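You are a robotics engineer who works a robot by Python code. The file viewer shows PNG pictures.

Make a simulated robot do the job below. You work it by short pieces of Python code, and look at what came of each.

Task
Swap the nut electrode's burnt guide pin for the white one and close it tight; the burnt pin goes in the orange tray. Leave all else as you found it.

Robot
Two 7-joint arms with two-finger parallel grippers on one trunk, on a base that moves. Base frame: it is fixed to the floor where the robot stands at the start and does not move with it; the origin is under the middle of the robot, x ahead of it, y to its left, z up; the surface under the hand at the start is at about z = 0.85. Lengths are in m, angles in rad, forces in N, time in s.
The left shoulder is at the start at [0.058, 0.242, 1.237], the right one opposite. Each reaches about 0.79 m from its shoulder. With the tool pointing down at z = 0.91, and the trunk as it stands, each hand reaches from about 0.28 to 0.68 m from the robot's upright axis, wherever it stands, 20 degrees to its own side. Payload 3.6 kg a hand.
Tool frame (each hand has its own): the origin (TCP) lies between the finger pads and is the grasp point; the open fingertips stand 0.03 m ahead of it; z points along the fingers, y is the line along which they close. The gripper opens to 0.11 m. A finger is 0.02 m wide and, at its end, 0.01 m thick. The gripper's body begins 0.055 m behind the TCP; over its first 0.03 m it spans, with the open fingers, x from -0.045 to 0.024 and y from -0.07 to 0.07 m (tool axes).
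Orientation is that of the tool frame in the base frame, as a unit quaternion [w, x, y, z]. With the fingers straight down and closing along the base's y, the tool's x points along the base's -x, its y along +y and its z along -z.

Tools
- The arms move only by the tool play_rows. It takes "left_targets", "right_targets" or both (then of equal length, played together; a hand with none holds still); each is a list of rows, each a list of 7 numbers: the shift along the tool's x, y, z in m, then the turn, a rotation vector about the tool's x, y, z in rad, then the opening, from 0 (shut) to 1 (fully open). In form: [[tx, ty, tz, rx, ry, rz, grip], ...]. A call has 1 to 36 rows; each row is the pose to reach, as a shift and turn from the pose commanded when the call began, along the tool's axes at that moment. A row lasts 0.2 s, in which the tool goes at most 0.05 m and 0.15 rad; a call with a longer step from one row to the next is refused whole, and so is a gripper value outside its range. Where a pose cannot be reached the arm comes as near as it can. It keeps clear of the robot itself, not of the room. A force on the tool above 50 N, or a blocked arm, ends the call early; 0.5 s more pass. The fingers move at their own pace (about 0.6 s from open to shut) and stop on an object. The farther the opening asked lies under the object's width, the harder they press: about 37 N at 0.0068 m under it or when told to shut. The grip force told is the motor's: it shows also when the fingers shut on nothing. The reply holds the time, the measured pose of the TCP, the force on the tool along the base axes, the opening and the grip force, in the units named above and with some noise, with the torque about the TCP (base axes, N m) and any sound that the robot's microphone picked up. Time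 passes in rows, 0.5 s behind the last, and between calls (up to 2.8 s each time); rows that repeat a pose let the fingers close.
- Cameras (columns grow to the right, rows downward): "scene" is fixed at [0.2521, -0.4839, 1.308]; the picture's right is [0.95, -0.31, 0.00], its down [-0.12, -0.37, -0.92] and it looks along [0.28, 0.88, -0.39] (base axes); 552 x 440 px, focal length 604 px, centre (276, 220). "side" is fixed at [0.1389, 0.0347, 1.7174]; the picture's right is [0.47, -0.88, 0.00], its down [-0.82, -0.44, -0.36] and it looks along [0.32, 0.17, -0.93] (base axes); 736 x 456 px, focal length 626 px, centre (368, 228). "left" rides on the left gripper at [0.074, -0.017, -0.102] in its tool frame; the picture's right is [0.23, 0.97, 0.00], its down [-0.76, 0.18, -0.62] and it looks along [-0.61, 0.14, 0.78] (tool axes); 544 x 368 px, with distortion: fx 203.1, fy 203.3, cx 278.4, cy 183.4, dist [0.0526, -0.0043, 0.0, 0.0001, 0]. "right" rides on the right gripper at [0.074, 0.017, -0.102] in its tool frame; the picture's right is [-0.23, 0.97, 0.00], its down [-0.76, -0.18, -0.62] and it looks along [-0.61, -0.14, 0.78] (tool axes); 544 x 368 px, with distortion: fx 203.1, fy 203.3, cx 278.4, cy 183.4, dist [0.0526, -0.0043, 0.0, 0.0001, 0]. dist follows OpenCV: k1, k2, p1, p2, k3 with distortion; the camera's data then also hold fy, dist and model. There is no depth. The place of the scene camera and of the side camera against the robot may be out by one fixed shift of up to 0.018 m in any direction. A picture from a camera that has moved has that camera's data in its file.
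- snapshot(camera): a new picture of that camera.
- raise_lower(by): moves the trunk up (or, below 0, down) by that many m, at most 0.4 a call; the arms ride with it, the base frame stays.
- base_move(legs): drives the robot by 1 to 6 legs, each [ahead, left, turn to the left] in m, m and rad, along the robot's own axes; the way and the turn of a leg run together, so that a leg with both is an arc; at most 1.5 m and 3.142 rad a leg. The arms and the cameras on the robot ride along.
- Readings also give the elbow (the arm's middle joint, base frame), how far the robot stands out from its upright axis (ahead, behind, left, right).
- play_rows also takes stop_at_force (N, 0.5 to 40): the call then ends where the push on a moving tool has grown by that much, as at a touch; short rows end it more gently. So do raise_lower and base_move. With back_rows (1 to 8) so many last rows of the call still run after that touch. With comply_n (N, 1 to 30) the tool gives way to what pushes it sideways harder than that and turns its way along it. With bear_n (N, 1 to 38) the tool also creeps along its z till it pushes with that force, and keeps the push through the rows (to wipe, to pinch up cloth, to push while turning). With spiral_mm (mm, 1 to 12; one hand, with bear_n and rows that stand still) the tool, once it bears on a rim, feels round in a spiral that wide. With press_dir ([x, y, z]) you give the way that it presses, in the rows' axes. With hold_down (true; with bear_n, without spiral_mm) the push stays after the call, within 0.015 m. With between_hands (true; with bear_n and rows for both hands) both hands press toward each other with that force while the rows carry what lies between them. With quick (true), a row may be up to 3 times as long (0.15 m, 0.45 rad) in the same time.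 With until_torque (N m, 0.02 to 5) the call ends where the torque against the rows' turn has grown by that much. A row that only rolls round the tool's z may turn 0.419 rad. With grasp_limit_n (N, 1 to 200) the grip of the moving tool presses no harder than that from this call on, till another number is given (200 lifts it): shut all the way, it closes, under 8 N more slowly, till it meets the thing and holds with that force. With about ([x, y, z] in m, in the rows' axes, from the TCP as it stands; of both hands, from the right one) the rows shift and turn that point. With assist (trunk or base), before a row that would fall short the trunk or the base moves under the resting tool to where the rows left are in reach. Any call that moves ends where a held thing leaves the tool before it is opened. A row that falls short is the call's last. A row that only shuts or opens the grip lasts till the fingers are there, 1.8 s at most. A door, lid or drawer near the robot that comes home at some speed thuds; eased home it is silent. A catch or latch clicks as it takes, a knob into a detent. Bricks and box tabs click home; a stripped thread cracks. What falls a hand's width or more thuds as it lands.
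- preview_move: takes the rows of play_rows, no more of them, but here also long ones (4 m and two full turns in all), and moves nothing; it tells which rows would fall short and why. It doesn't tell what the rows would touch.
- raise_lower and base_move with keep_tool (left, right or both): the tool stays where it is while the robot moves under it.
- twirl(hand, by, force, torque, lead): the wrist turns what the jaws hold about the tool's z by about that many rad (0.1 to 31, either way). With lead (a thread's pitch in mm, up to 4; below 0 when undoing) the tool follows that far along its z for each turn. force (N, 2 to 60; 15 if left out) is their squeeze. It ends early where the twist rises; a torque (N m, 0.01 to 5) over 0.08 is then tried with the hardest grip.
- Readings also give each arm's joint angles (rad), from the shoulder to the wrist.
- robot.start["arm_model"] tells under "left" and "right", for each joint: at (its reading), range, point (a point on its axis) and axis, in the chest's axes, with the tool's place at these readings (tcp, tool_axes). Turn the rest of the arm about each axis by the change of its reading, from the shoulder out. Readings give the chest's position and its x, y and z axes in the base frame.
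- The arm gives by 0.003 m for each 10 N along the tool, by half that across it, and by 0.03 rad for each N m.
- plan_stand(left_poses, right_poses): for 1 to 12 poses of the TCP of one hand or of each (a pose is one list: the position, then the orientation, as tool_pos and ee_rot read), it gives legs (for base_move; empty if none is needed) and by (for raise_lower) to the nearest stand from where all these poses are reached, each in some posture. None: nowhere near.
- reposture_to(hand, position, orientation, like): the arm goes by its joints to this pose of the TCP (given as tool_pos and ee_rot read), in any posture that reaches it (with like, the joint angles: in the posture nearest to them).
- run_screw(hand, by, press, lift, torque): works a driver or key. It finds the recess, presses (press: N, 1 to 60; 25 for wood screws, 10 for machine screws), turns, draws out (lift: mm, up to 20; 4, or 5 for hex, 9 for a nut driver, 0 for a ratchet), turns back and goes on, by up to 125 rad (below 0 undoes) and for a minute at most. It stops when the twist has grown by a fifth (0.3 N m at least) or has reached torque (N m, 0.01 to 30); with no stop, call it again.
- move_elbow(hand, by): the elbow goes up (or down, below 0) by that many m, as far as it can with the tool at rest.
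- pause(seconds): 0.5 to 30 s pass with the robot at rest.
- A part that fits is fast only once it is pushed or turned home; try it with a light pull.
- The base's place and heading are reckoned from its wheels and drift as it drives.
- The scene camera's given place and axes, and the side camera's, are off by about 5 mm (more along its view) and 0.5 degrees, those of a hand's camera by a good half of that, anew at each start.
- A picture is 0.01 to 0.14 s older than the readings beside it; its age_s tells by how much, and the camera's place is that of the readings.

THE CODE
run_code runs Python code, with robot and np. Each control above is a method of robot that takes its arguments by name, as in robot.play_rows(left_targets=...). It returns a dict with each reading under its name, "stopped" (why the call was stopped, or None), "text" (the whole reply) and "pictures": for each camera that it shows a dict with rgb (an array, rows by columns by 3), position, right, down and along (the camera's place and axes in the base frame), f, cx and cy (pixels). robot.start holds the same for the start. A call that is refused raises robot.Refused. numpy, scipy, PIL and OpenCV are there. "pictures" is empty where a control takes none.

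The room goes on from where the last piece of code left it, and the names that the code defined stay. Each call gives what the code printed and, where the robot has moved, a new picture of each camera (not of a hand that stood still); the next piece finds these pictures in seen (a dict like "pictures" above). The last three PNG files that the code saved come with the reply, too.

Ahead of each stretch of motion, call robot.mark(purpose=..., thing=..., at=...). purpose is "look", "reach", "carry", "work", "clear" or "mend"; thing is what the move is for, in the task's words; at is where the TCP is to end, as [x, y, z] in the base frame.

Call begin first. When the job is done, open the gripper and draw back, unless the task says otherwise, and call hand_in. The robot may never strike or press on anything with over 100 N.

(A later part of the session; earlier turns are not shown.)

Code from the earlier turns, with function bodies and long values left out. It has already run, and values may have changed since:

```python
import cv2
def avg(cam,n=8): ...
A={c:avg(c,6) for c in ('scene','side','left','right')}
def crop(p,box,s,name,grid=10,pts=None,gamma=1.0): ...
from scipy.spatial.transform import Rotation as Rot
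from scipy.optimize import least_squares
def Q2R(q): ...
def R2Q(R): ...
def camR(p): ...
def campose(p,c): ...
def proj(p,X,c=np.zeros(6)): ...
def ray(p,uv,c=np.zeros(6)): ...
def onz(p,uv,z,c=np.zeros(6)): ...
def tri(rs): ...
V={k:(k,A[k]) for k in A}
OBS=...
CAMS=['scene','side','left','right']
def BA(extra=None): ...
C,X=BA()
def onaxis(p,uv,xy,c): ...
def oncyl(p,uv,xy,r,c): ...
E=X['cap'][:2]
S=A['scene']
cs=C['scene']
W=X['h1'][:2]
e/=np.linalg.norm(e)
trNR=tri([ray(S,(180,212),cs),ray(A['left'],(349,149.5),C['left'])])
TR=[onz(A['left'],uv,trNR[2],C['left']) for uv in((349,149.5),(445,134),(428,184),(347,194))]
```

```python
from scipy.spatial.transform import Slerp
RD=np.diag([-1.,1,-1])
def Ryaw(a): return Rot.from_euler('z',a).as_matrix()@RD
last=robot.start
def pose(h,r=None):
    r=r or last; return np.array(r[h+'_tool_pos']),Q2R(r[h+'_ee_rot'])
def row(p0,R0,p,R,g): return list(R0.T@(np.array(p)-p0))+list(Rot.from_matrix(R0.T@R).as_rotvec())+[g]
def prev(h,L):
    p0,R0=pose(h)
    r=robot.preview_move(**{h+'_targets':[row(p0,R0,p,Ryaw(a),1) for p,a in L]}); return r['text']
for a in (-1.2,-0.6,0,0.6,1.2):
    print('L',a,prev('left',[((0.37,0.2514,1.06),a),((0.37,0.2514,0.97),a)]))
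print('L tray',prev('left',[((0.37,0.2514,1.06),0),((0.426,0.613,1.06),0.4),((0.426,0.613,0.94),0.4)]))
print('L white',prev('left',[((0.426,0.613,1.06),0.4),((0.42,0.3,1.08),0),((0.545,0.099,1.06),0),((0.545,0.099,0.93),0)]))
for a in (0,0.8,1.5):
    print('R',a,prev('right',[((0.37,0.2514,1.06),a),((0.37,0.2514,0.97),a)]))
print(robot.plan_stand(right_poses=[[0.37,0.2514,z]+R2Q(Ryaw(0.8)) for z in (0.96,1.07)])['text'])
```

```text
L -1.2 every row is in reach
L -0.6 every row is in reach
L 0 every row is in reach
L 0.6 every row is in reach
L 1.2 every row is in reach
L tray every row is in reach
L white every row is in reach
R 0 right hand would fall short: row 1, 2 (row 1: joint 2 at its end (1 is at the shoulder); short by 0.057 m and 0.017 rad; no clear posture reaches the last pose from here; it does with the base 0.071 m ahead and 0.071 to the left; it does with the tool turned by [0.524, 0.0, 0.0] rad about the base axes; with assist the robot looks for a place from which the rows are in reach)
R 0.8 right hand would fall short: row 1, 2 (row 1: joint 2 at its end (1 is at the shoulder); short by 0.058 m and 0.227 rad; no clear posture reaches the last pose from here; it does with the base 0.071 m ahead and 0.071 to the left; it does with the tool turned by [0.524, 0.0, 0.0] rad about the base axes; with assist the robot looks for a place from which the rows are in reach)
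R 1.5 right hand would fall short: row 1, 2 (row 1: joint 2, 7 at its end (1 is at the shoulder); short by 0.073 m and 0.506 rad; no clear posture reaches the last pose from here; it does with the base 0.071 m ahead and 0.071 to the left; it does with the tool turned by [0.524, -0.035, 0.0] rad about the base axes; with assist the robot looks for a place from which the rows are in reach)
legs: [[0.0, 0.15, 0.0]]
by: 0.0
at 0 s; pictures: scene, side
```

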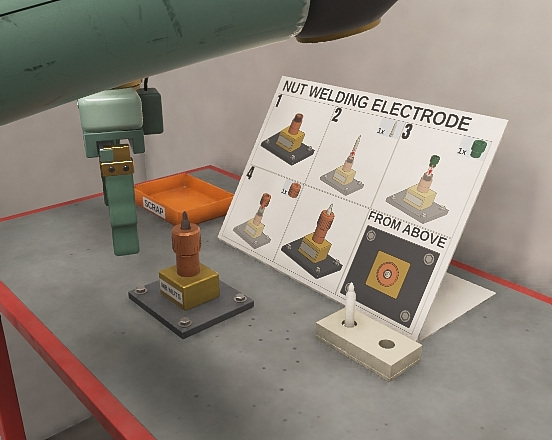

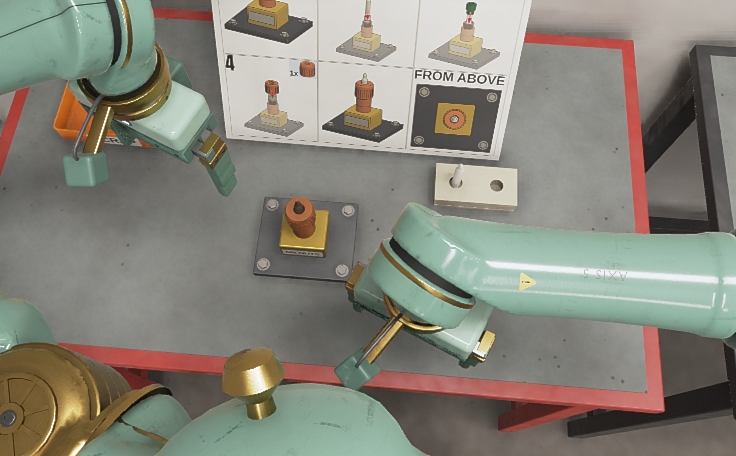

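```python
LOG=[]
def do(fn,quiet=False,**k):
    global last
    r=fn(**k); LOG.append(r)
    if 'left_tool_pos' in r: last=r
    if not quiet: print('\n'.join(l for l in r['text'].split('\n') if not l.startswith(('right_','trunk t','stands','chest a','left_elbow'))))
    return r
def yaw_of(R): 
    M=R@RD.T; return np.arctan2(M[1,0]-M[0,1],M[0,0]+M[1,1])
def rounded(pts,rad):
    pts=[np.array(p,float) for p in pts]; out=[pts[0]]
    for i in range(1,len(pts)-1):
        a,b,c=pts[i-1],pts[i],pts[i+1]; la,lc=np.linalg.norm(a-b),np.linalg.norm(c-b)
        r=rad[i-1] if np.ndim(rad) else rad
        ra=min(r,la*(1 if i==1 else .5));rc=min(r,lc*(1 if i==len(pts)-2 else .5))
        s=b+(a-b)/la*ra;e=b+(c-b)/lc*rc
        out+=[(1-t)**2*s+2*t*(1-t)*b+t*t*e for t in np.linspace(0,1,15)]
    out.append(pts[-1]); return np.array(out)
def plan(pts,R1,g,g0=None,rad=0.03,step=0.035,rstep=0.135,nmin=3,rspan=(0,1),gspan=(0,1),start=None):
    p0,R0=start or pose('left')
    if R1 is None: R1=R0
    c=rounded([p0]+list(pts),rad); s=np.r_[0,np.cumsum(np.linalg.norm(np.diff(c,axis=0),axis=1))+1e-9]
    rv=Rot.from_matrix(R0.T@R1).as_rotvec()
    def ease(t,a=0.3):
        t=np.clip(t,0,1); v=1/(1-a)
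        return np.where(t<a,v*t*t/(2*a),np.where(t>1-a,1-v*(1-t)**2/(2*a),v*(t-a/2)))
    for n in range(nmin,37):
        t=np.arange(n+1)/n; u=ease(t)
        Pp=np.array([np.interp(u*s[-1],s,c[:,i]) for i in range(3)]).T
        w=ease((t-rspan[0])/(rspan[1]-rspan[0]),0.15)
        if np.linalg.norm(np.diff(Pp,axis=0),axis=1).max()<=step and np.diff(w).max()*np.linalg.norm(rv)<=rstep: break
    gg=np.full(n+1,g) if g0 is None else g0+(g-g0)*np.clip((t-gspan[0])/(gspan[1]-gspan[0]),0,1)
    return [[float(v) for v in list(R0.T@(Pp[i]-p0))+list(rv*w[i])+[gg[i]]] for i in range(1,n+1)]
tgt=[E[0],E[1],1.035]
rows=plan([tgt],Ryaw(-1.6),0.58,g0=1.0)
print(len(rows),robot.preview_move(left_targets=rows)['text'])
robot.mark(purpose='reach',thing="nut electrode's cap",at=[float(E[0]),float(E[1]),0.970])
r=do(robot.play_rows,left_targets=rows)
B={c:avg(c,5) for c in ('scene','side','left')}
crop(B['left'],(150,20,400,240),4.5,'a.png')
crop(B['scene'],(90,90,290,300),5,'b.png')
```

```text
14 every row is in reach
t: 3.8
left_tool_pos: [0.3716, 0.2504, 1.0356]
left_ee_rot: [-0.002, 0.716, 0.698, 0.0]
left_contact_force: [-0.6, -0.5, 0.6]
left_torque: [0.0, -0.03, 0.03]
left_width: 0.0643
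left_grasp_force: 0.0
left_joint angles: [1.063, 0.972, -0.89, 2.244, 2.33, -2.429, 0.466]
left joints allow a turn about the tool's z of: [3.665, -2.793]
robot x, y, heading: [0.0011, 0.0008, 0.005]
chest position: [0.0388, -0.0003, 1.2382]
at 4 s; pictures: scene, left, side, a.png, b.png
```

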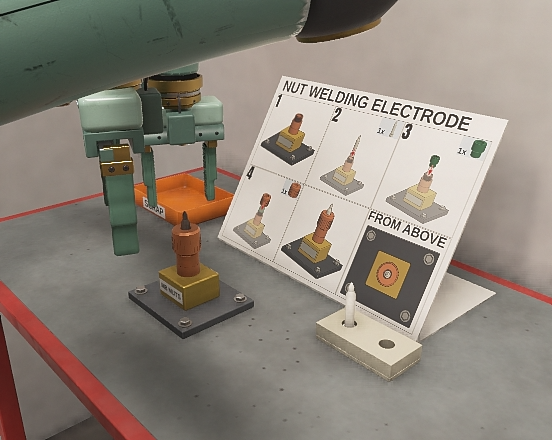

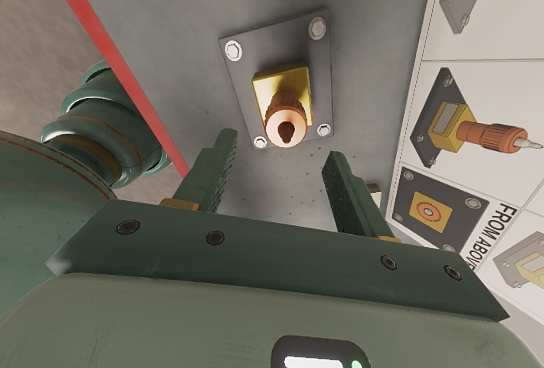

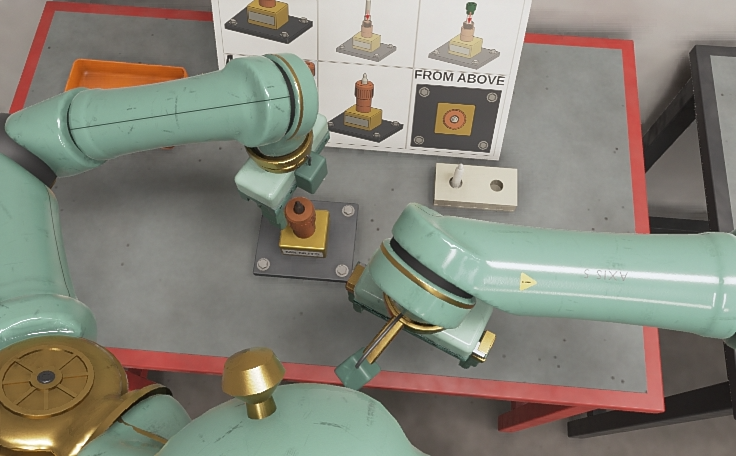

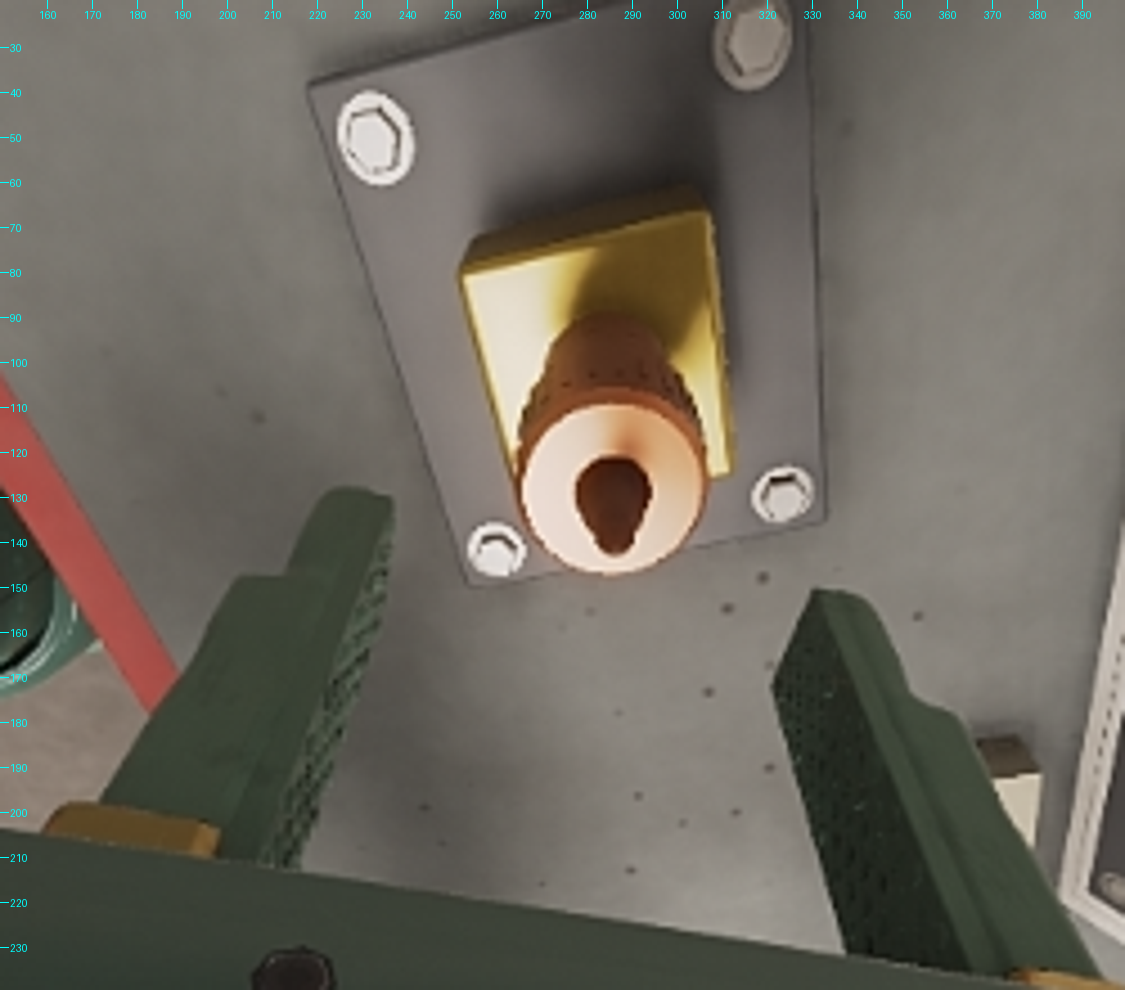

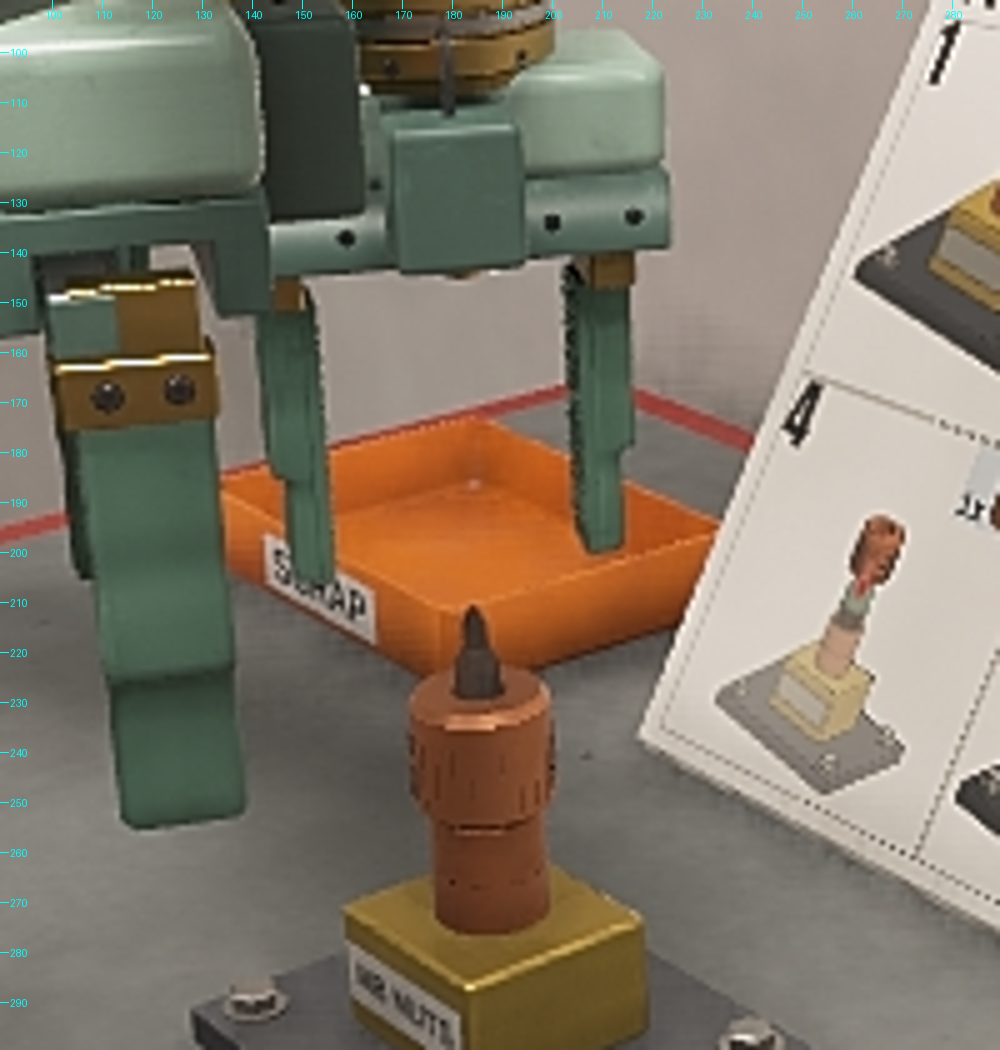

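```python
for i in range(5):
    q=robot.snapshot(camera='left'); p=q['pictures']['left']; print(list(q.keys()) if i==0 else '',p['position'],p['along'])
print(A['left']['position'],A['left']['along'],A['left']['right'])
crop(B['left'],(210,0,345,160),7,'a.png')
crop(B['left'],(205,115,365,200),8,'b.png',gamma=0.7)
crop(B['scene'],(135,165,225,240),12,'c.png',gamma=0.8)
```

```text
['stopped', 'text', 'taken', 'pictures'] [0.3555 0.3247 1.1391] [ 0.1251 -0.6103 -0.7822]
 [0.3555 0.3247 1.1391] [ 0.1251 -0.6103 -0.7822]
 [0.3555 0.3247 1.1391] [ 0.1251 -0.6103 -0.7822]
 [0.3555 0.3247 1.1391] [ 0.1251 -0.6103 -0.7822]
 [0.3555 0.3247 1.1391] [ 0.1251 -0.6103 -0.7822]
[0.234  0.3171 1.2664] [ 0.6071  0.1436 -0.7816] [-0.2285  0.9736  0.0014]
at 4 s; pictures: a.png, b.png, c.png
```

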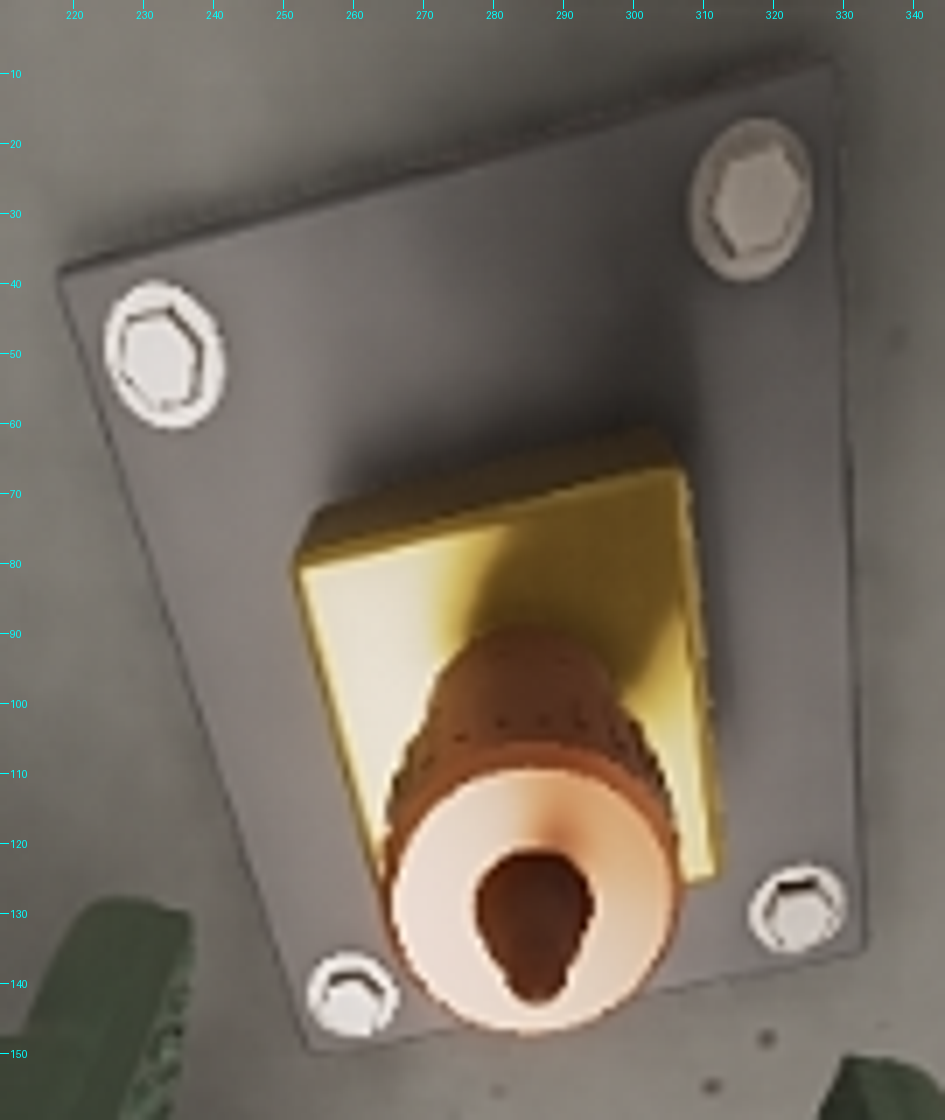

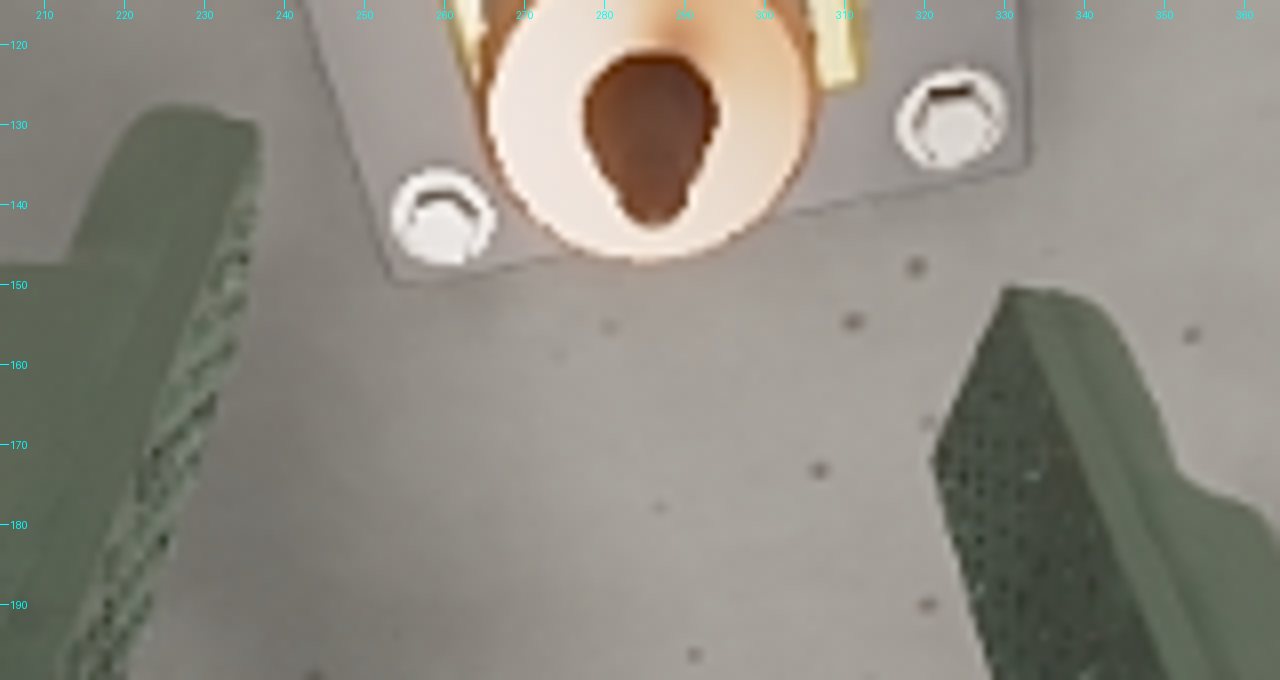

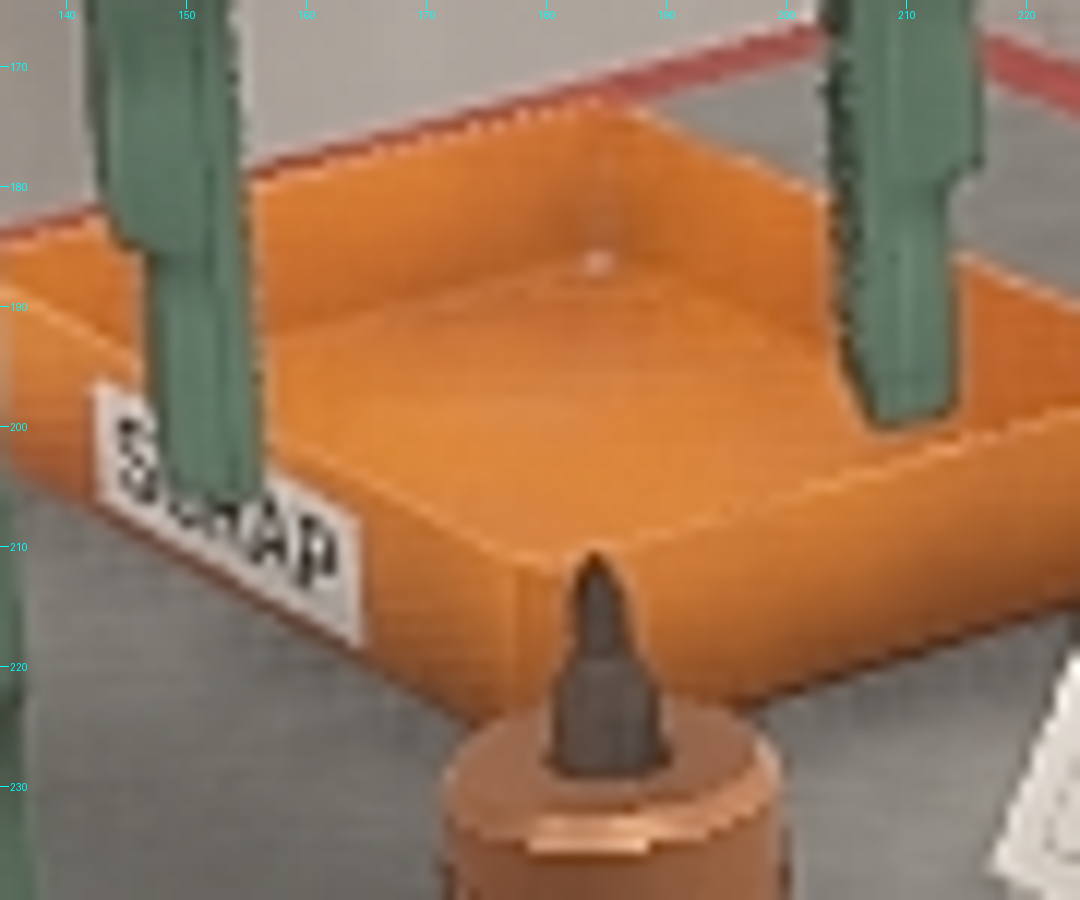

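```python
V['l1']=('left',B['left'])
for n,uv in dict(bNL=(232.9,50.4),bFL=(316.7,28.3),bNR=(259.8,141.7),bFR=(323.3,129.3),cap=(285.7,128.9),tip=(286.3,141.2),pNL=(217.6,38.6),pFL=(328.4,8.3),pNR=(253.6,149.8),pFR=(333.2,135)).items(): OBS[n]['l1']=uv
def tool_of(p):
    # tool pose implied by the hand camera's stated pose
    R=camR(p)@RC.T; return np.array(p['position'])-R@tC,R
pl,Rl=pose('left'); pc=last['pictures']['left'] if last['pictures'] else seen['left']
for rr in (robot.start,last):
    p_,R_=pose('left',rr); c_=rr['pictures']['left']
    print(R_.T@(c_['position']-p_),Rot.from_matrix(R_.T@camR(c_)).as_rotvec(),c_['position'])
p_,R_=pose('left',robot.start); c_=robot.start['pictures']['left']
tC=R_.T@(c_['position']-p_);RC=R_.T@camR(c_)
print(tool_of(B['left'])[0],seen['left']['position'])
```

```text
[ 0.0726 -0.0179 -0.1021] [-0.5691 -0.4492  1.2865] [0.234  0.3171 1.2664]
Traceback (most recent call last):
  File "code10", line 9, in <module>
    p_,R_=pose('left',rr); c_=rr['pictures']['left']
                              ~~~~~~~~~~~~~~^^^^^^^^
KeyError: 'left'
at 4 s; pictures: none, as the robot has not moved
```

```python
print(last['pictures'].keys())
for rr,c_ in ((robot.start,A['left']),(last,seen['left']),(last,B['left'])):
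    p_,R_=pose('left',rr)
    print(p_,R_.T@(c_['position']-p_),Rot.from_matrix(R_.T@camR(c_)).as_rotvec(),c_['position'])
p_,R_=pose('right',robot.start);c_=A['right'];print(R_.T@(c_['position']-p_),Rot.from_matrix(R_.T@camR(c_)).as_rotvec())
print(robot.start['right_tool_pos'],last['right_tool_pos'],last['right_ee_rot'],robot.snapshot(camera='right')['pictures']['right']['position'],A['right']['position'])
print(last['text'])
```

```text
dict_keys([])
[0.3066 0.335  1.1643] [ 0.0726 -0.0179 -0.1021] [-0.5691 -0.4492  1.2865] [0.234  0.3171 1.2664]
[0.3716 0.2504 1.0356] [ 0.0742 -0.0183 -0.1032] [-0.5705 -0.4516  1.287 ] [0.3555 0.3247 1.1391]
[0.3716 0.2504 1.0356] [ 0.0742 -0.0183 -0.1032] [-0.5705 -0.4516  1.287 ] [0.3555 0.3247 1.1391]
[ 0.0745  0.0177 -0.1031] [-0.4809 -0.5999  1.7239]
[0.2813, 0.0476, 1.0972] [0.2812, 0.0473, 1.0974] [0.0, 0.0, 1.0, -0.001] [0.2067 0.0652 1.2006] [0.2068 0.0655 1.2003]
t: 3.8
left_tool_pos: [0.3716, 0.2504, 1.0356]
left_ee_rot: [-0.002, 0.716, 0.698, 0.0]
left_contact_force: [-0.6, -0.5, 0.6]
left_torque: [0.0, -0.03, 0.03]
left_width: 0.0643
left_grasp_force: 0.0
left_joint angles: [1.063, 0.972, -0.89, 2.244, 2.33, -2.429, 0.466]
left_elbow: [0.2242, 0.486, 1.1378]
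right_tool_pos: [0.2812, 0.0473, 1.0974]
right_ee_rot: [0.0, 0.0, 1.0, -0.001]
right_contact_force: [0.7, 0.1, -0.1]
right_torque: [0.05, -0.03, -0.02]
right_width: 0.1101
right_grasp_force: 0.1
right_joint angles: [1.916, 0.054, -1.585, 2.021, -1.899, 1.768, -1.735]
right_elbow: [0.3616, -0.2318, 1.3109]
left joints allow a turn about the tool's z of: [3.665, -2.793]
trunk travel left (down, up): [-0.352, 0.411]
robot x, y, heading: [0.0011, 0.0008, 0.005]
stands out: [0.432, 0.27, 0.56, 0.302]
chest position: [0.0388, -0.0003, 1.2382]
chest axes: [[0.9945, 0.0, -0.105], [0.0, 1.0, -0.0002], [0.105, 0.0002, 0.9945]]
at 4 s; pictures: none, as the robot has not moved
```

```python
tC=np.array([0.074,-0.0174,-0.1023]); RC=Rot.from_rotvec([-0.5698,-0.4504,1.2867]).as_matrix()
TA=tool_of(A['left']);TB=tool_of(B['left']);print(TA[0],TB[0],yaw_of(TB[1]),TB[1][:,2])
FO=[(B['left'],'left',TB,(0.01,0.03215,0.03),(330.3,150.3)),(B['left'],'left',TB,(-0.01,0.03215,0.03),(321,172)),(B['left'],'left',TB,(0.01,-0.03215,0.03),(236.5,129.8)),
(A['left'],'left',TA,(0.01,0.055,0.03),(360.5,156.3)),(A['left'],'left',TA,(-0.01,0.055,0.03),(349,177.5)),(A['left'],'left',TA,(0.01,-0.055,0.03),(200.5,121.8)),(A['left'],'left',TA,(-0.01,-0.055,0.03),(201.5,146)),
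(A['scene'],'scene',TB,(-0.01,0.03215,0.03),(206.8,200.3)),(A['scene'],'scene',TB,(-0.01,-0.03215,0.03),(156.7,206))]
def ex(C,X): return [(proj(p,T[0]+T[1]@np.array(x),C[c])-uv)/0.7 for p,c,T,x,uv in FO]
C,X=BA(); print(np.round(ex(C,X),1))
C,X=BA(ex); print(np.round(ex(C,X),1))
```

```text
[0.3079 0.3345 1.164 ] [0.3707 0.2504 1.0366] -1.596864636132824 [-0.0029  0.0017 -1.    ]
shift [ 0.0015 -0.0093 -0.0072] cost 21.47574328556864
scene [ 0.0064  0.0125 -0.0047  0.0004  0.0078  0.0038]
side [ 0.0087  0.0065  0.0022 -0.0002  0.0002 -0.0024]
left [-0.0021  0.0005  0.0012 -0.0012 -0.0019  0.0003]
right [ 0.0026  0.003   0.0034 -0.0007  0.002   0.0015]
bNL [0.3094 0.2848 0.867 ] [0.0004 0.0004 0.0028] {'side': [-0.0, 0.0], 'scene': [-0.1, -0.0], 'left': [0.2, -0.2], 'right': [-0.0, 0.1], 'l1': [0.1, 0.1]}
bNR [0.3541 0.1818 0.8666] [0.0005 0.0007 0.0028] {'side': [0.1, 0.1], 'scene': [0.1, -0.2], 'left': [0.1, -0.3], 'right': [-0.1, 0.2], 'l1': [0.1, -0.1]}
bFL [0.3938 0.3215 0.8674] [0.0007 0.0006 0.0031] {'side': [-0.2, -0.1], 'left': [0.1, -0.0], 'right': [-0.2, 0.2], 'l1': [-0.2, -0.0]}
bFR [0.4387 0.2185 0.8667] [0.0009 0.0007 0.0028] {'side': [0.2, -0.0], 'scene': [-0.1, -0.0], 'l1': [-0.0, -0.1]}
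cap [0.3743 0.2516 0.9691] [0.0006 0.0005 0.0024] {'side': [0.4, 0.3], 'scene': [0.0, 0.1], 'left': [0.3, 0.1], 'right': [0.3, 0.2], 'l1': [-0.1, 0.0]}
tip [0.374  0.2521 0.9932] [0.0006 0.0005 0.0023] {'scene': [-0.1, 0.1], 'side': [-0.3, -0.3], 'left': [-0.2, 0.1], 'right': [-0.1, 0.2], 'l1': [-0.1, -0.1]}
pNL [0.2924 0.2914 0.8648] [0.0004 0.0004 0.0028] {'side': [-0.1, -0.0], 'scene': [0.2, -0.3], 'left': [0.1, 0.3], 'right': [-0.3, -0.8], 'l1': [0.1, 0.1]}
pNR [0.3479 0.1644 0.8633] [0.0006 0.0008 0.0028] {'scene': [-0.2, 0.3], 'left': [-0.4, -0.3], 'right': [0.9, -0.0], 'l1': [0.7, 0.1]}
pFR [0.4567 0.2113 0.8633] [0.001  0.0007 0.0029] {'side': [-0.1, 0.1], 'scene': [0.2, -0.0], 'left': [0.3, 0.0], 'l1': [-0.1, 0.2]}
pFL [0.4006 0.3384 0.8645] [0.0008 0.0007 0.0032] {'side': [0.3, 0.1], 'left': [-0.2, 0.4], 'right': [0.0, 0.1], 'l1': [-0.2, -0.3]}
kNL [0.5103 0.1137 0.8766] [0.0014 0.0012 0.0029] {'scene': [-0.0, 0.0], 'side': [-0.1, -0.1], 'right': [-0.3, -0.0]}
kNR [0.5587 0.0041 0.876 ] [0.0017 0.0017 0.0029] {'scene': [0.1, 0.1], 'side': [-0.2, 0.0], 'right': [0.3, 0.0], 'left': [-0.2, -0.0]}
kFR [0.6134 0.0279 0.8756] [0.0021 0.0018 0.0031] {'scene': [0.2, -0.1], 'side': [-0.1, 0.2]}
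h1 [0.5502 0.0987 0.8762] [0.0016 0.0013 0.0029] {'scene': [0.1, -0.1], 'side': [0.1, 0.0], 'right': [0.1, -0.3]}
h2 [0.5742 0.0436 0.8759] [0.0018 0.0017 0.003 ] {'scene': [0.0, -0.0], 'side': [-0.0, 0.0]}
wtip [0.55   0.0988 0.9357] [0.0016 0.0014 0.0027] {'scene': [-0.0, 0.0], 'side': [0.0, -0.0]}
cardL [0.4596 0.4456 0.8587] [0.0013 0.0016 0.0034] {'scene': [0.0, 0.0], 'side': [-0.1, -0.0], 'left': [-0.1, -0.0]}
cardR [0.6248 0.0583 0.858 ] [0.0022 0.0017 0.0032] {'scene': [-0.3, 0.2], 'side': [0.2, -0.3]}
[[-3.4 -3.8]
 [-3.9 -3.2]
 [ 3.8 -1.8]
 [-4.7 -3.6]
 [-5.1 -3.5]
 [ 5.4 -1.5]
 [ 4.   1.7]
 [-0.6  3.3]
 [ 0.7  2.5]]
shift [ 0.003  -0.0055 -0.0121] cost 38.57624754726436
scene [ 0.0058  0.0146  0.0035 -0.0007  0.007   0.0055]
side [ 0.0069  0.0055  0.0118 -0.003   0.0013 -0.002 ]
left [-0.0018 -0.0012  0.0068  0.0023 -0.0051 -0.0007]
right [0.0042 0.0011 0.0073 0.0005 0.0013 0.0014]
bNL [0.3096 0.2842 0.8653] [0.0003 0.0003 0.0011] {'side': [-0.0, -0.0], 'scene': [-0.1, -0.1], 'left': [0.1, -0.2], 'right': [-0.1, 0.2], 'l1': [-0.0, -0.0]}
bNR [0.3538 0.1822 0.8647] [0.0004 0.0005 0.0011] {'side': [0.0, 0.1], 'scene': [0.1, -0.1], 'left': [0.2, -0.3], 'right': [0.0, 0.1], 'l1': [0.1, 0.1]}
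bFL [0.3929 0.3202 0.866 ] [0.0005 0.0004 0.0014] {'side': [-0.2, -0.1], 'left': [-0.0, -0.0], 'right': [-0.1, 0.2], 'l1': [-0.1, -0.1]}
bFR [0.4374 0.2186 0.8646] [0.0006 0.0006 0.0012] {'side': [0.0, 0.0], 'scene': [-0.2, 0.1], 'l1': [0.2, 0.1]}
cap [0.374  0.2515 0.9664] [0.0003 0.0003 0.0007] {'side': [0.5, 0.3], 'scene': [0.0, 0.1], 'left': [0.1, 0.0], 'right': [0.3, 0.2], 'l1': [-0.0, -0.1]}
tip [0.3738 0.252  0.9902] [0.0003 0.0003 0.0006] {'scene': [-0.1, 0.1], 'side': [-0.2, -0.3], 'left': [-0.5, 0.0], 'right': [-0.1, 0.2], 'l1': [-0.1, -0.2]}
pNL [0.2927 0.2907 0.8631] [0.0004 0.0003 0.0011] {'side': [-0.1, -0.1], 'scene': [0.3, -0.3], 'left': [0.0, 0.3], 'right': [-0.4, -0.6], 'l1': [-0.1, 0.0]}
pNR [0.3476 0.1651 0.8614] [0.0004 0.0006 0.0011] {'scene': [-0.2, 0.3], 'left': [-0.2, -0.2], 'right': [1.0, -0.1], 'l1': [0.7, 0.4]}
pFR [0.4553 0.2114 0.8613] [0.0006 0.0006 0.0012] {'side': [-0.2, 0.2], 'scene': [0.1, 0.1], 'left': [0.4, -0.1], 'l1': [0.1, 0.4]}
pFL [0.3996 0.3369 0.8633] [0.0005 0.0005 0.0015] {'side': [0.3, 0.2], 'left': [-0.4, 0.4], 'right': [0.0, 0.1], 'l1': [-0.2, -0.3]}
kNL [0.5085 0.1145 0.8746] [0.001  0.001  0.0014] {'scene': [-0.0, -0.0], 'side': [-0.1, -0.2], 'right': [-0.3, -0.1]}
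kNR [0.5564 0.0058 0.8741] [0.0012 0.0012 0.0014] {'scene': [0.1, 0.0], 'side': [-0.1, 0.0], 'right': [0.3, 0.0], 'left': [-0.2, -0.1]}
kFR [0.6106 0.0294 0.8735] [0.0016 0.0014 0.0017] {'scene': [0.2, -0.1], 'side': [-0.1, 0.2]}
h1 [0.548  0.0996 0.8741] [0.0012 0.0011 0.0014] {'scene': [0.1, -0.1], 'side': [0.1, 0.0], 'right': [0.1, -0.3]}
h2 [0.5718 0.045  0.8739] [0.0013 0.0013 0.0016] {'scene': [0.0, -0.0], 'side': [-0.0, 0.0]}
wtip [0.548  0.0999 0.933 ] [0.0012 0.0011 0.0012] {'scene': [-0.0, 0.0], 'side': [0.0, -0.0]}
cardL [0.4582 0.4432 0.8569] [0.0011 0.0012 0.002 ] {'scene': [0.0, 0.0], 'side': [-0.1, 0.0], 'left': [-0.1, 0.0]}
cardR [0.6218 0.0595 0.8561] [0.0016 0.0014 0.0018] {'scene': [-0.3, 0.2], 'side': [0.2, -0.3]}
[[-0.4 -1.1]
 [-1.5  0.5]
 [ 1.7 -0.2]
 [-0.  -0.6]
 [-1.3  0.4]
 [ 1.3 -0.2]
 [ 0.3  4.3]
 [-0.3 -0. ]
 [ 0.3 -0.6]]
at 4 s; pictures: none, as the robot has not moved
```

```python
E=np.array([0.3741,0.2515])
def est():
    p=robot.snapshot(camera='left')['pictures']['left']; t,R=tool_of(p); p1,R1=pose('left')
    return (t+p1)/2, R@Rot.from_rotvec(Rot.from_matrix(R.T@R1).as_rotvec()/2).as_matrix()
rows=plan([[E[0],E[1],1.01],[E[0],E[1],0.969]],Ryaw(-1.6),0.47,g0=0.58,step=0.022,start=est())
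rows.append(rows[-1][:6]+[0.0])
r=do(robot.play_rows,left_targets=rows,grasp_limit_n=35)
print(est()[0],tool_of(robot.snapshot(camera='left')['pictures']['left']))
D={c:avg(c,4) for c in ('scene','left')}
crop(D['left'],(190,60,370,240),5,'a.png')
crop(D['scene'],(130,170,250,300),7,'b.png')
```

```text
t: 6.0
left_tool_pos: [0.3759, 0.2524, 0.9687]
left_ee_rot: [0.004, 0.719, 0.695, 0.0]
left_contact_force: [-2.2, -0.6, -0.2]
left_torque: [0.12, 0.04, 0.08]
left_width: 0.0373
left_grasp_force: 37.3
left_joint angles: [0.764, 0.904, -0.77, 2.196, 2.033, -2.365, 0.291]
left joints allow a turn about the tool's z of: [3.491, -2.793]
robot x, y, heading: [0.0011, 0.0008, 0.005]
chest position: [0.0368, 0.0013, 1.2399]
[0.3753 0.2519 0.9685] (array([0.3747, 0.2515, 0.9684]), array([[ 0.0304,  0.9995,  0.003 ],
       [ 0.9995, -0.0304, -0.0041],
       [-0.004 ,  0.0032, -1.    ]]))
at 6 s; pictures: scene, left, side, a.png, b.png
```

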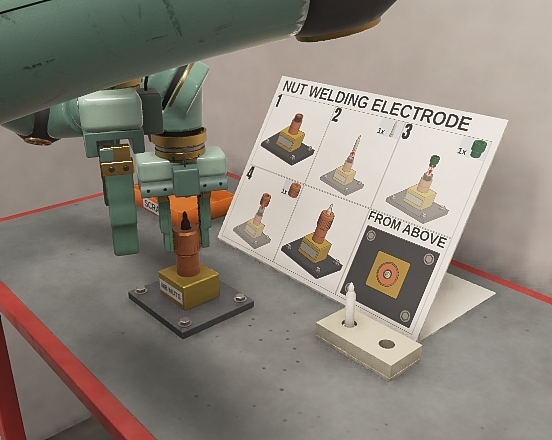

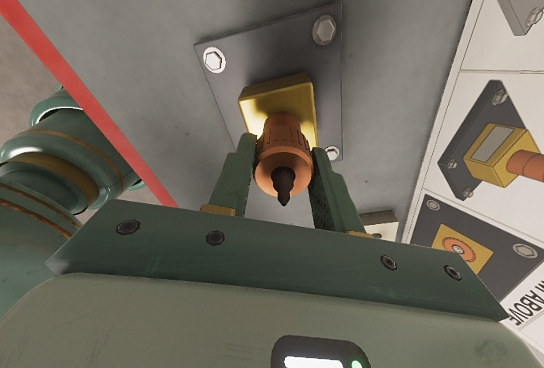

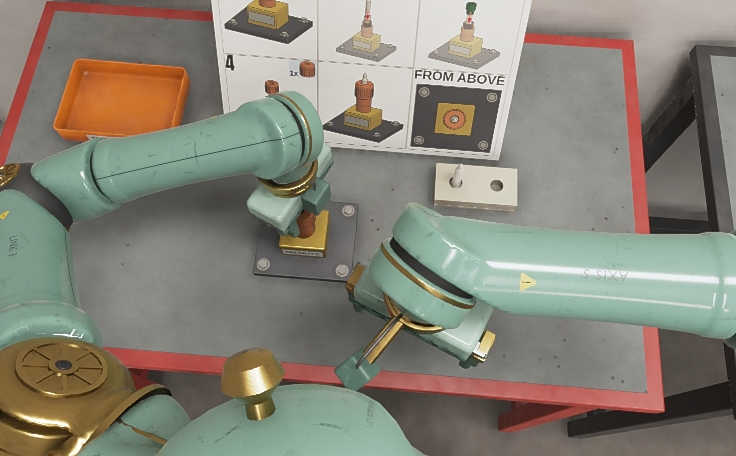

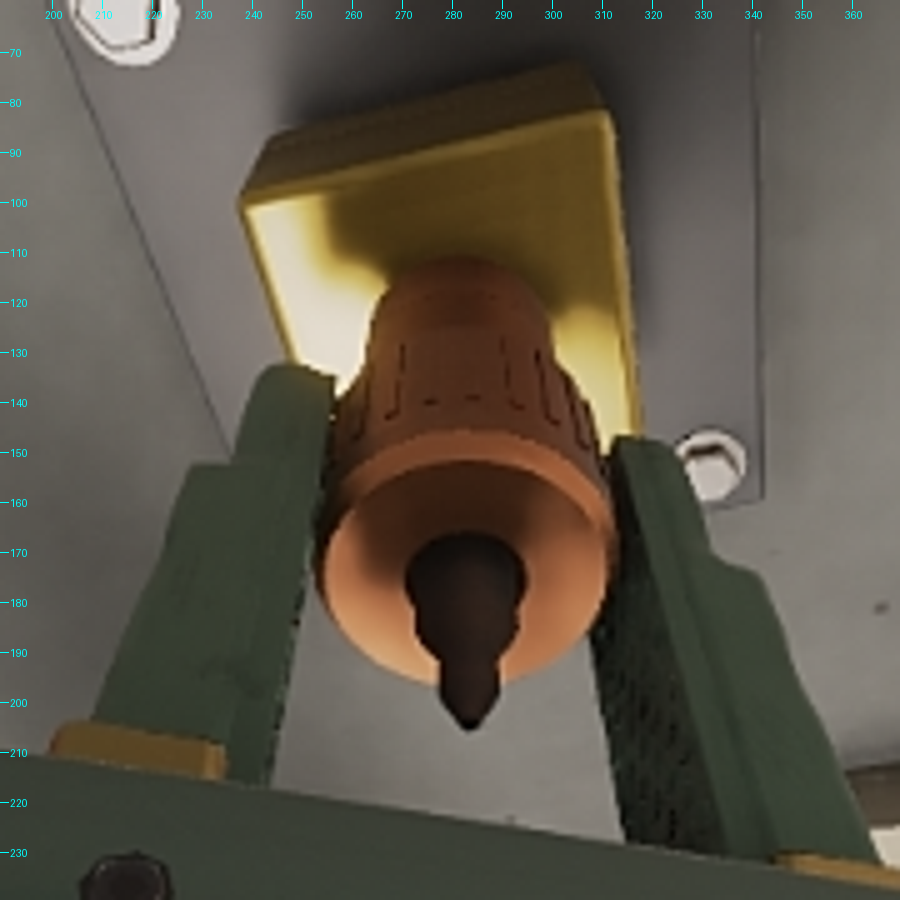

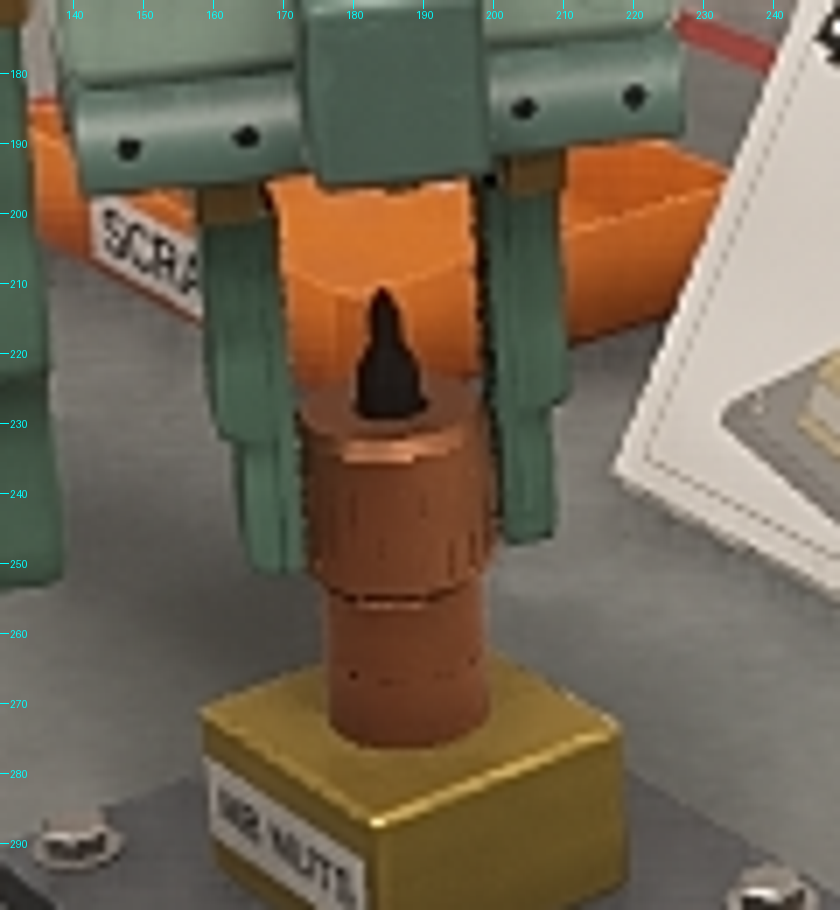

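```python
def tool(): return tool_of(robot.snapshot(camera='left')['pictures']['left'])
def show():
    t,R=tool(); print('cam-tool',t,'yaw %.3f'%yaw_of(R),'z',R[:,2]); return t,R
D0=D; Tcap0=tool()
robot.mark(purpose='work',thing="nut electrode's cap",at=[float(E[0]),float(E[1]),0.976])
r=do(robot.twirl,hand='left',by=-6.28,force=30,torque=2.0,lead=-2.0)
show()
D={c:avg(c,4) for c in ('scene','left')}
crop(D['left'],(190,60,370,240),5,'a.png')
crop(D['scene'],(130,170,250,300),7,'b.png')
```

```text
t: 22.7
left_tool_pos: [0.3738, 0.2516, 0.9704]
left_ee_rot: [0.002, 0.718, 0.696, 0.001]
left_contact_force: [0.1, 0.7, -0.7]
left_mean force: [-0.53, -0.5, -1.86]
left_torque: [0.01, -0.03, 0.04]
left_width: 0.0573
left_grasp_force: 0.1
left_joint angles: [1.094, 1.028, -1.169, 2.199, 1.946, -2.025, 0.173]
robot x, y, heading: [0.0011, 0.0008, 0.005]
chest position: [0.0368, 0.0013, 1.2399]
fingers rolled: -6.283
strokes: 4
cam-tool [0.3749 0.2491 0.9713] yaw -1.603 z [ 0.0033 -0.     -1.    ]
at 23 s; pictures: scene, left, side, a.png, b.png
```

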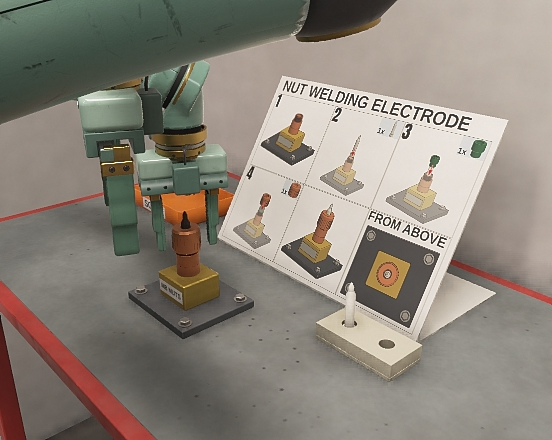

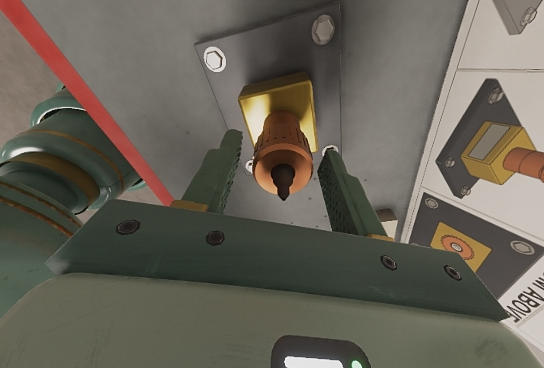

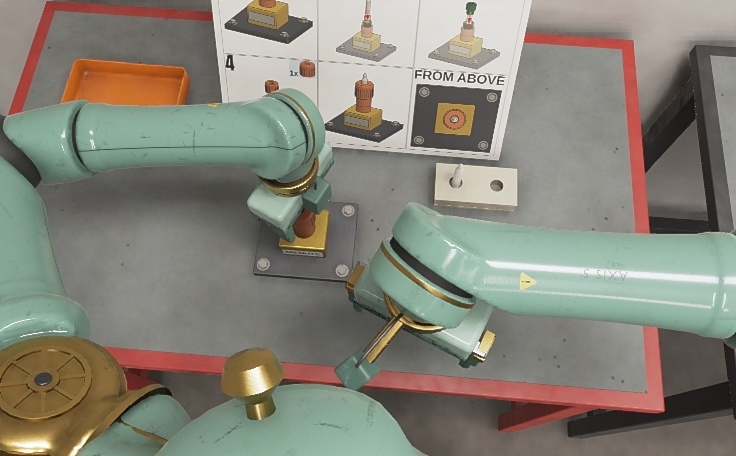

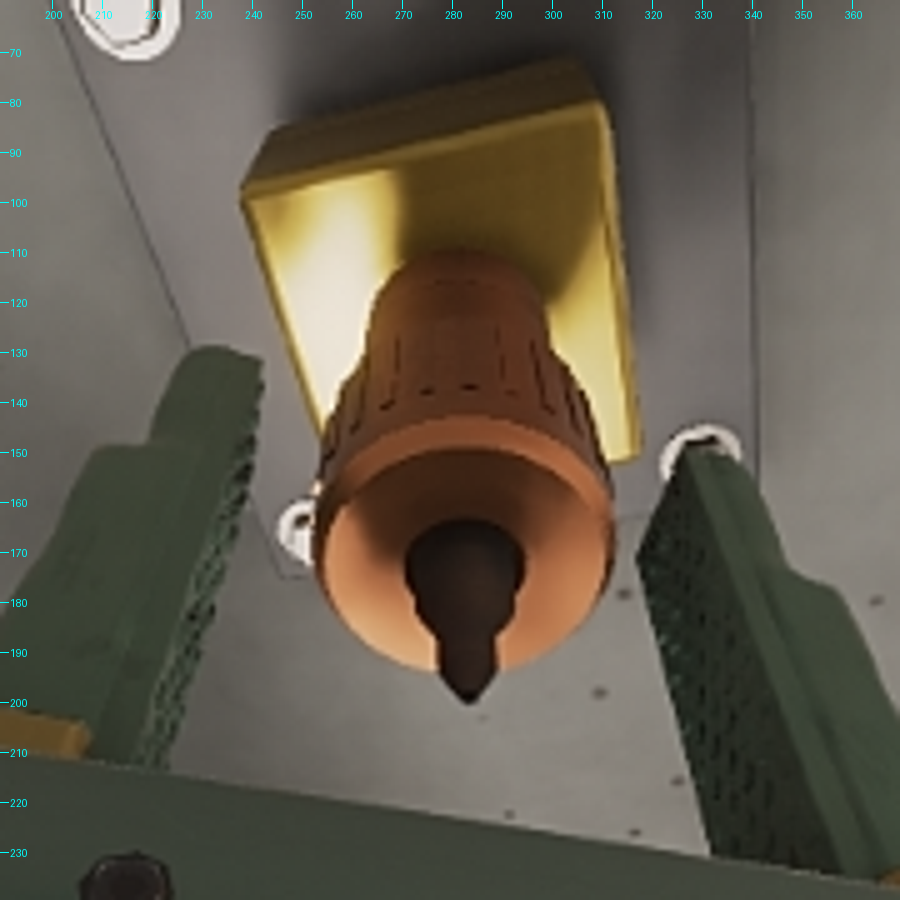

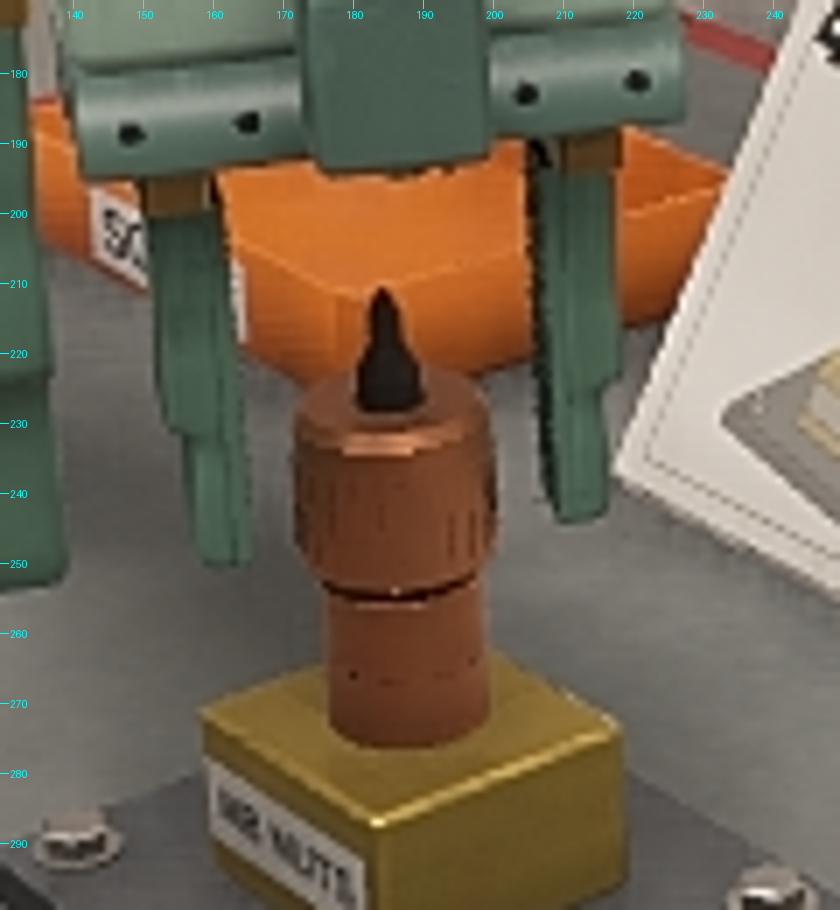

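```python
def shift(a,b,box):
    x0,y0,x1,y1=box
    ga=cv2.GaussianBlur(a['rgb'].astype(np.float32),(0,0),0.6);gb=cv2.GaussianBlur(b['rgb'].astype(np.float32),(0,0),0.6)
    T=ga[y0:y1,x0:x1]; best=[]
    for dx in np.arange(-3,3.01,0.1):
        for dy in np.arange(-8,8.01,0.1):
            w=cv2.getRectSubPix(gb,(x1-x0,y1-y0),((x0+x1-1)/2+dx,(y0+y1-1)/2+dy))
            best.append((cv2.matchTemplate(w,T,cv2.TM_CCOEFF_NORMED)[0,0],dx,dy))
    return np.array(max(best))
print(shift(D0['scene'],D['scene'],(175,229,196,242)),shift(D0['scene'],D['scene'],(142,182,226,194)))
print(proj(S,np.r_[E,0.967],C['scene'])-proj(S,np.r_[E,0.968],C['scene']))
def intool(p,uv,z):
    t,R=tool_of(p); q=onz(p,uv,z,C['left']); return q,R.T@(q-t)
print(intool(D0['left'],(282.8,175),0.9664),intool(D['left'],(282.6,171.9),0.9679))
print(intool(D0['left'],(283.4,205),0.9902),intool(D['left'],(283.2,199.8),0.9902))
pts=np.array([X[n] for n in ('bNL','bFL','bNR','bFR','pNL','pFL','pFR','pNR','tip','cap')])
crop(D0['left'],(185,0,355,215),5,'a.png',pts=proj(D0['left'],pts,C['left']))
crop(D['left'],(185,0,355,215),5,'b.png',pts=proj(D['left'],pts,C['left']))
```

```text
[ 0.9853 -0.3    -1.    ] [ 0.9  0.4 -2.1]
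[0.0459 0.6848]
(array([0.3747, 0.2525, 0.9664]), array([0.001, 0.   , 0.002])) (array([0.3746, 0.2513, 0.9679]), array([ 0.0022, -0.0004,  0.0034]))
(array([0.375 , 0.251 , 0.9902]), array([-0.0005,  0.0004, -0.0218])) (array([0.375 , 0.2494, 0.9902]), array([ 0.0003,  0.0001, -0.0189]))
at 23 s; pictures: a.png, b.png
```

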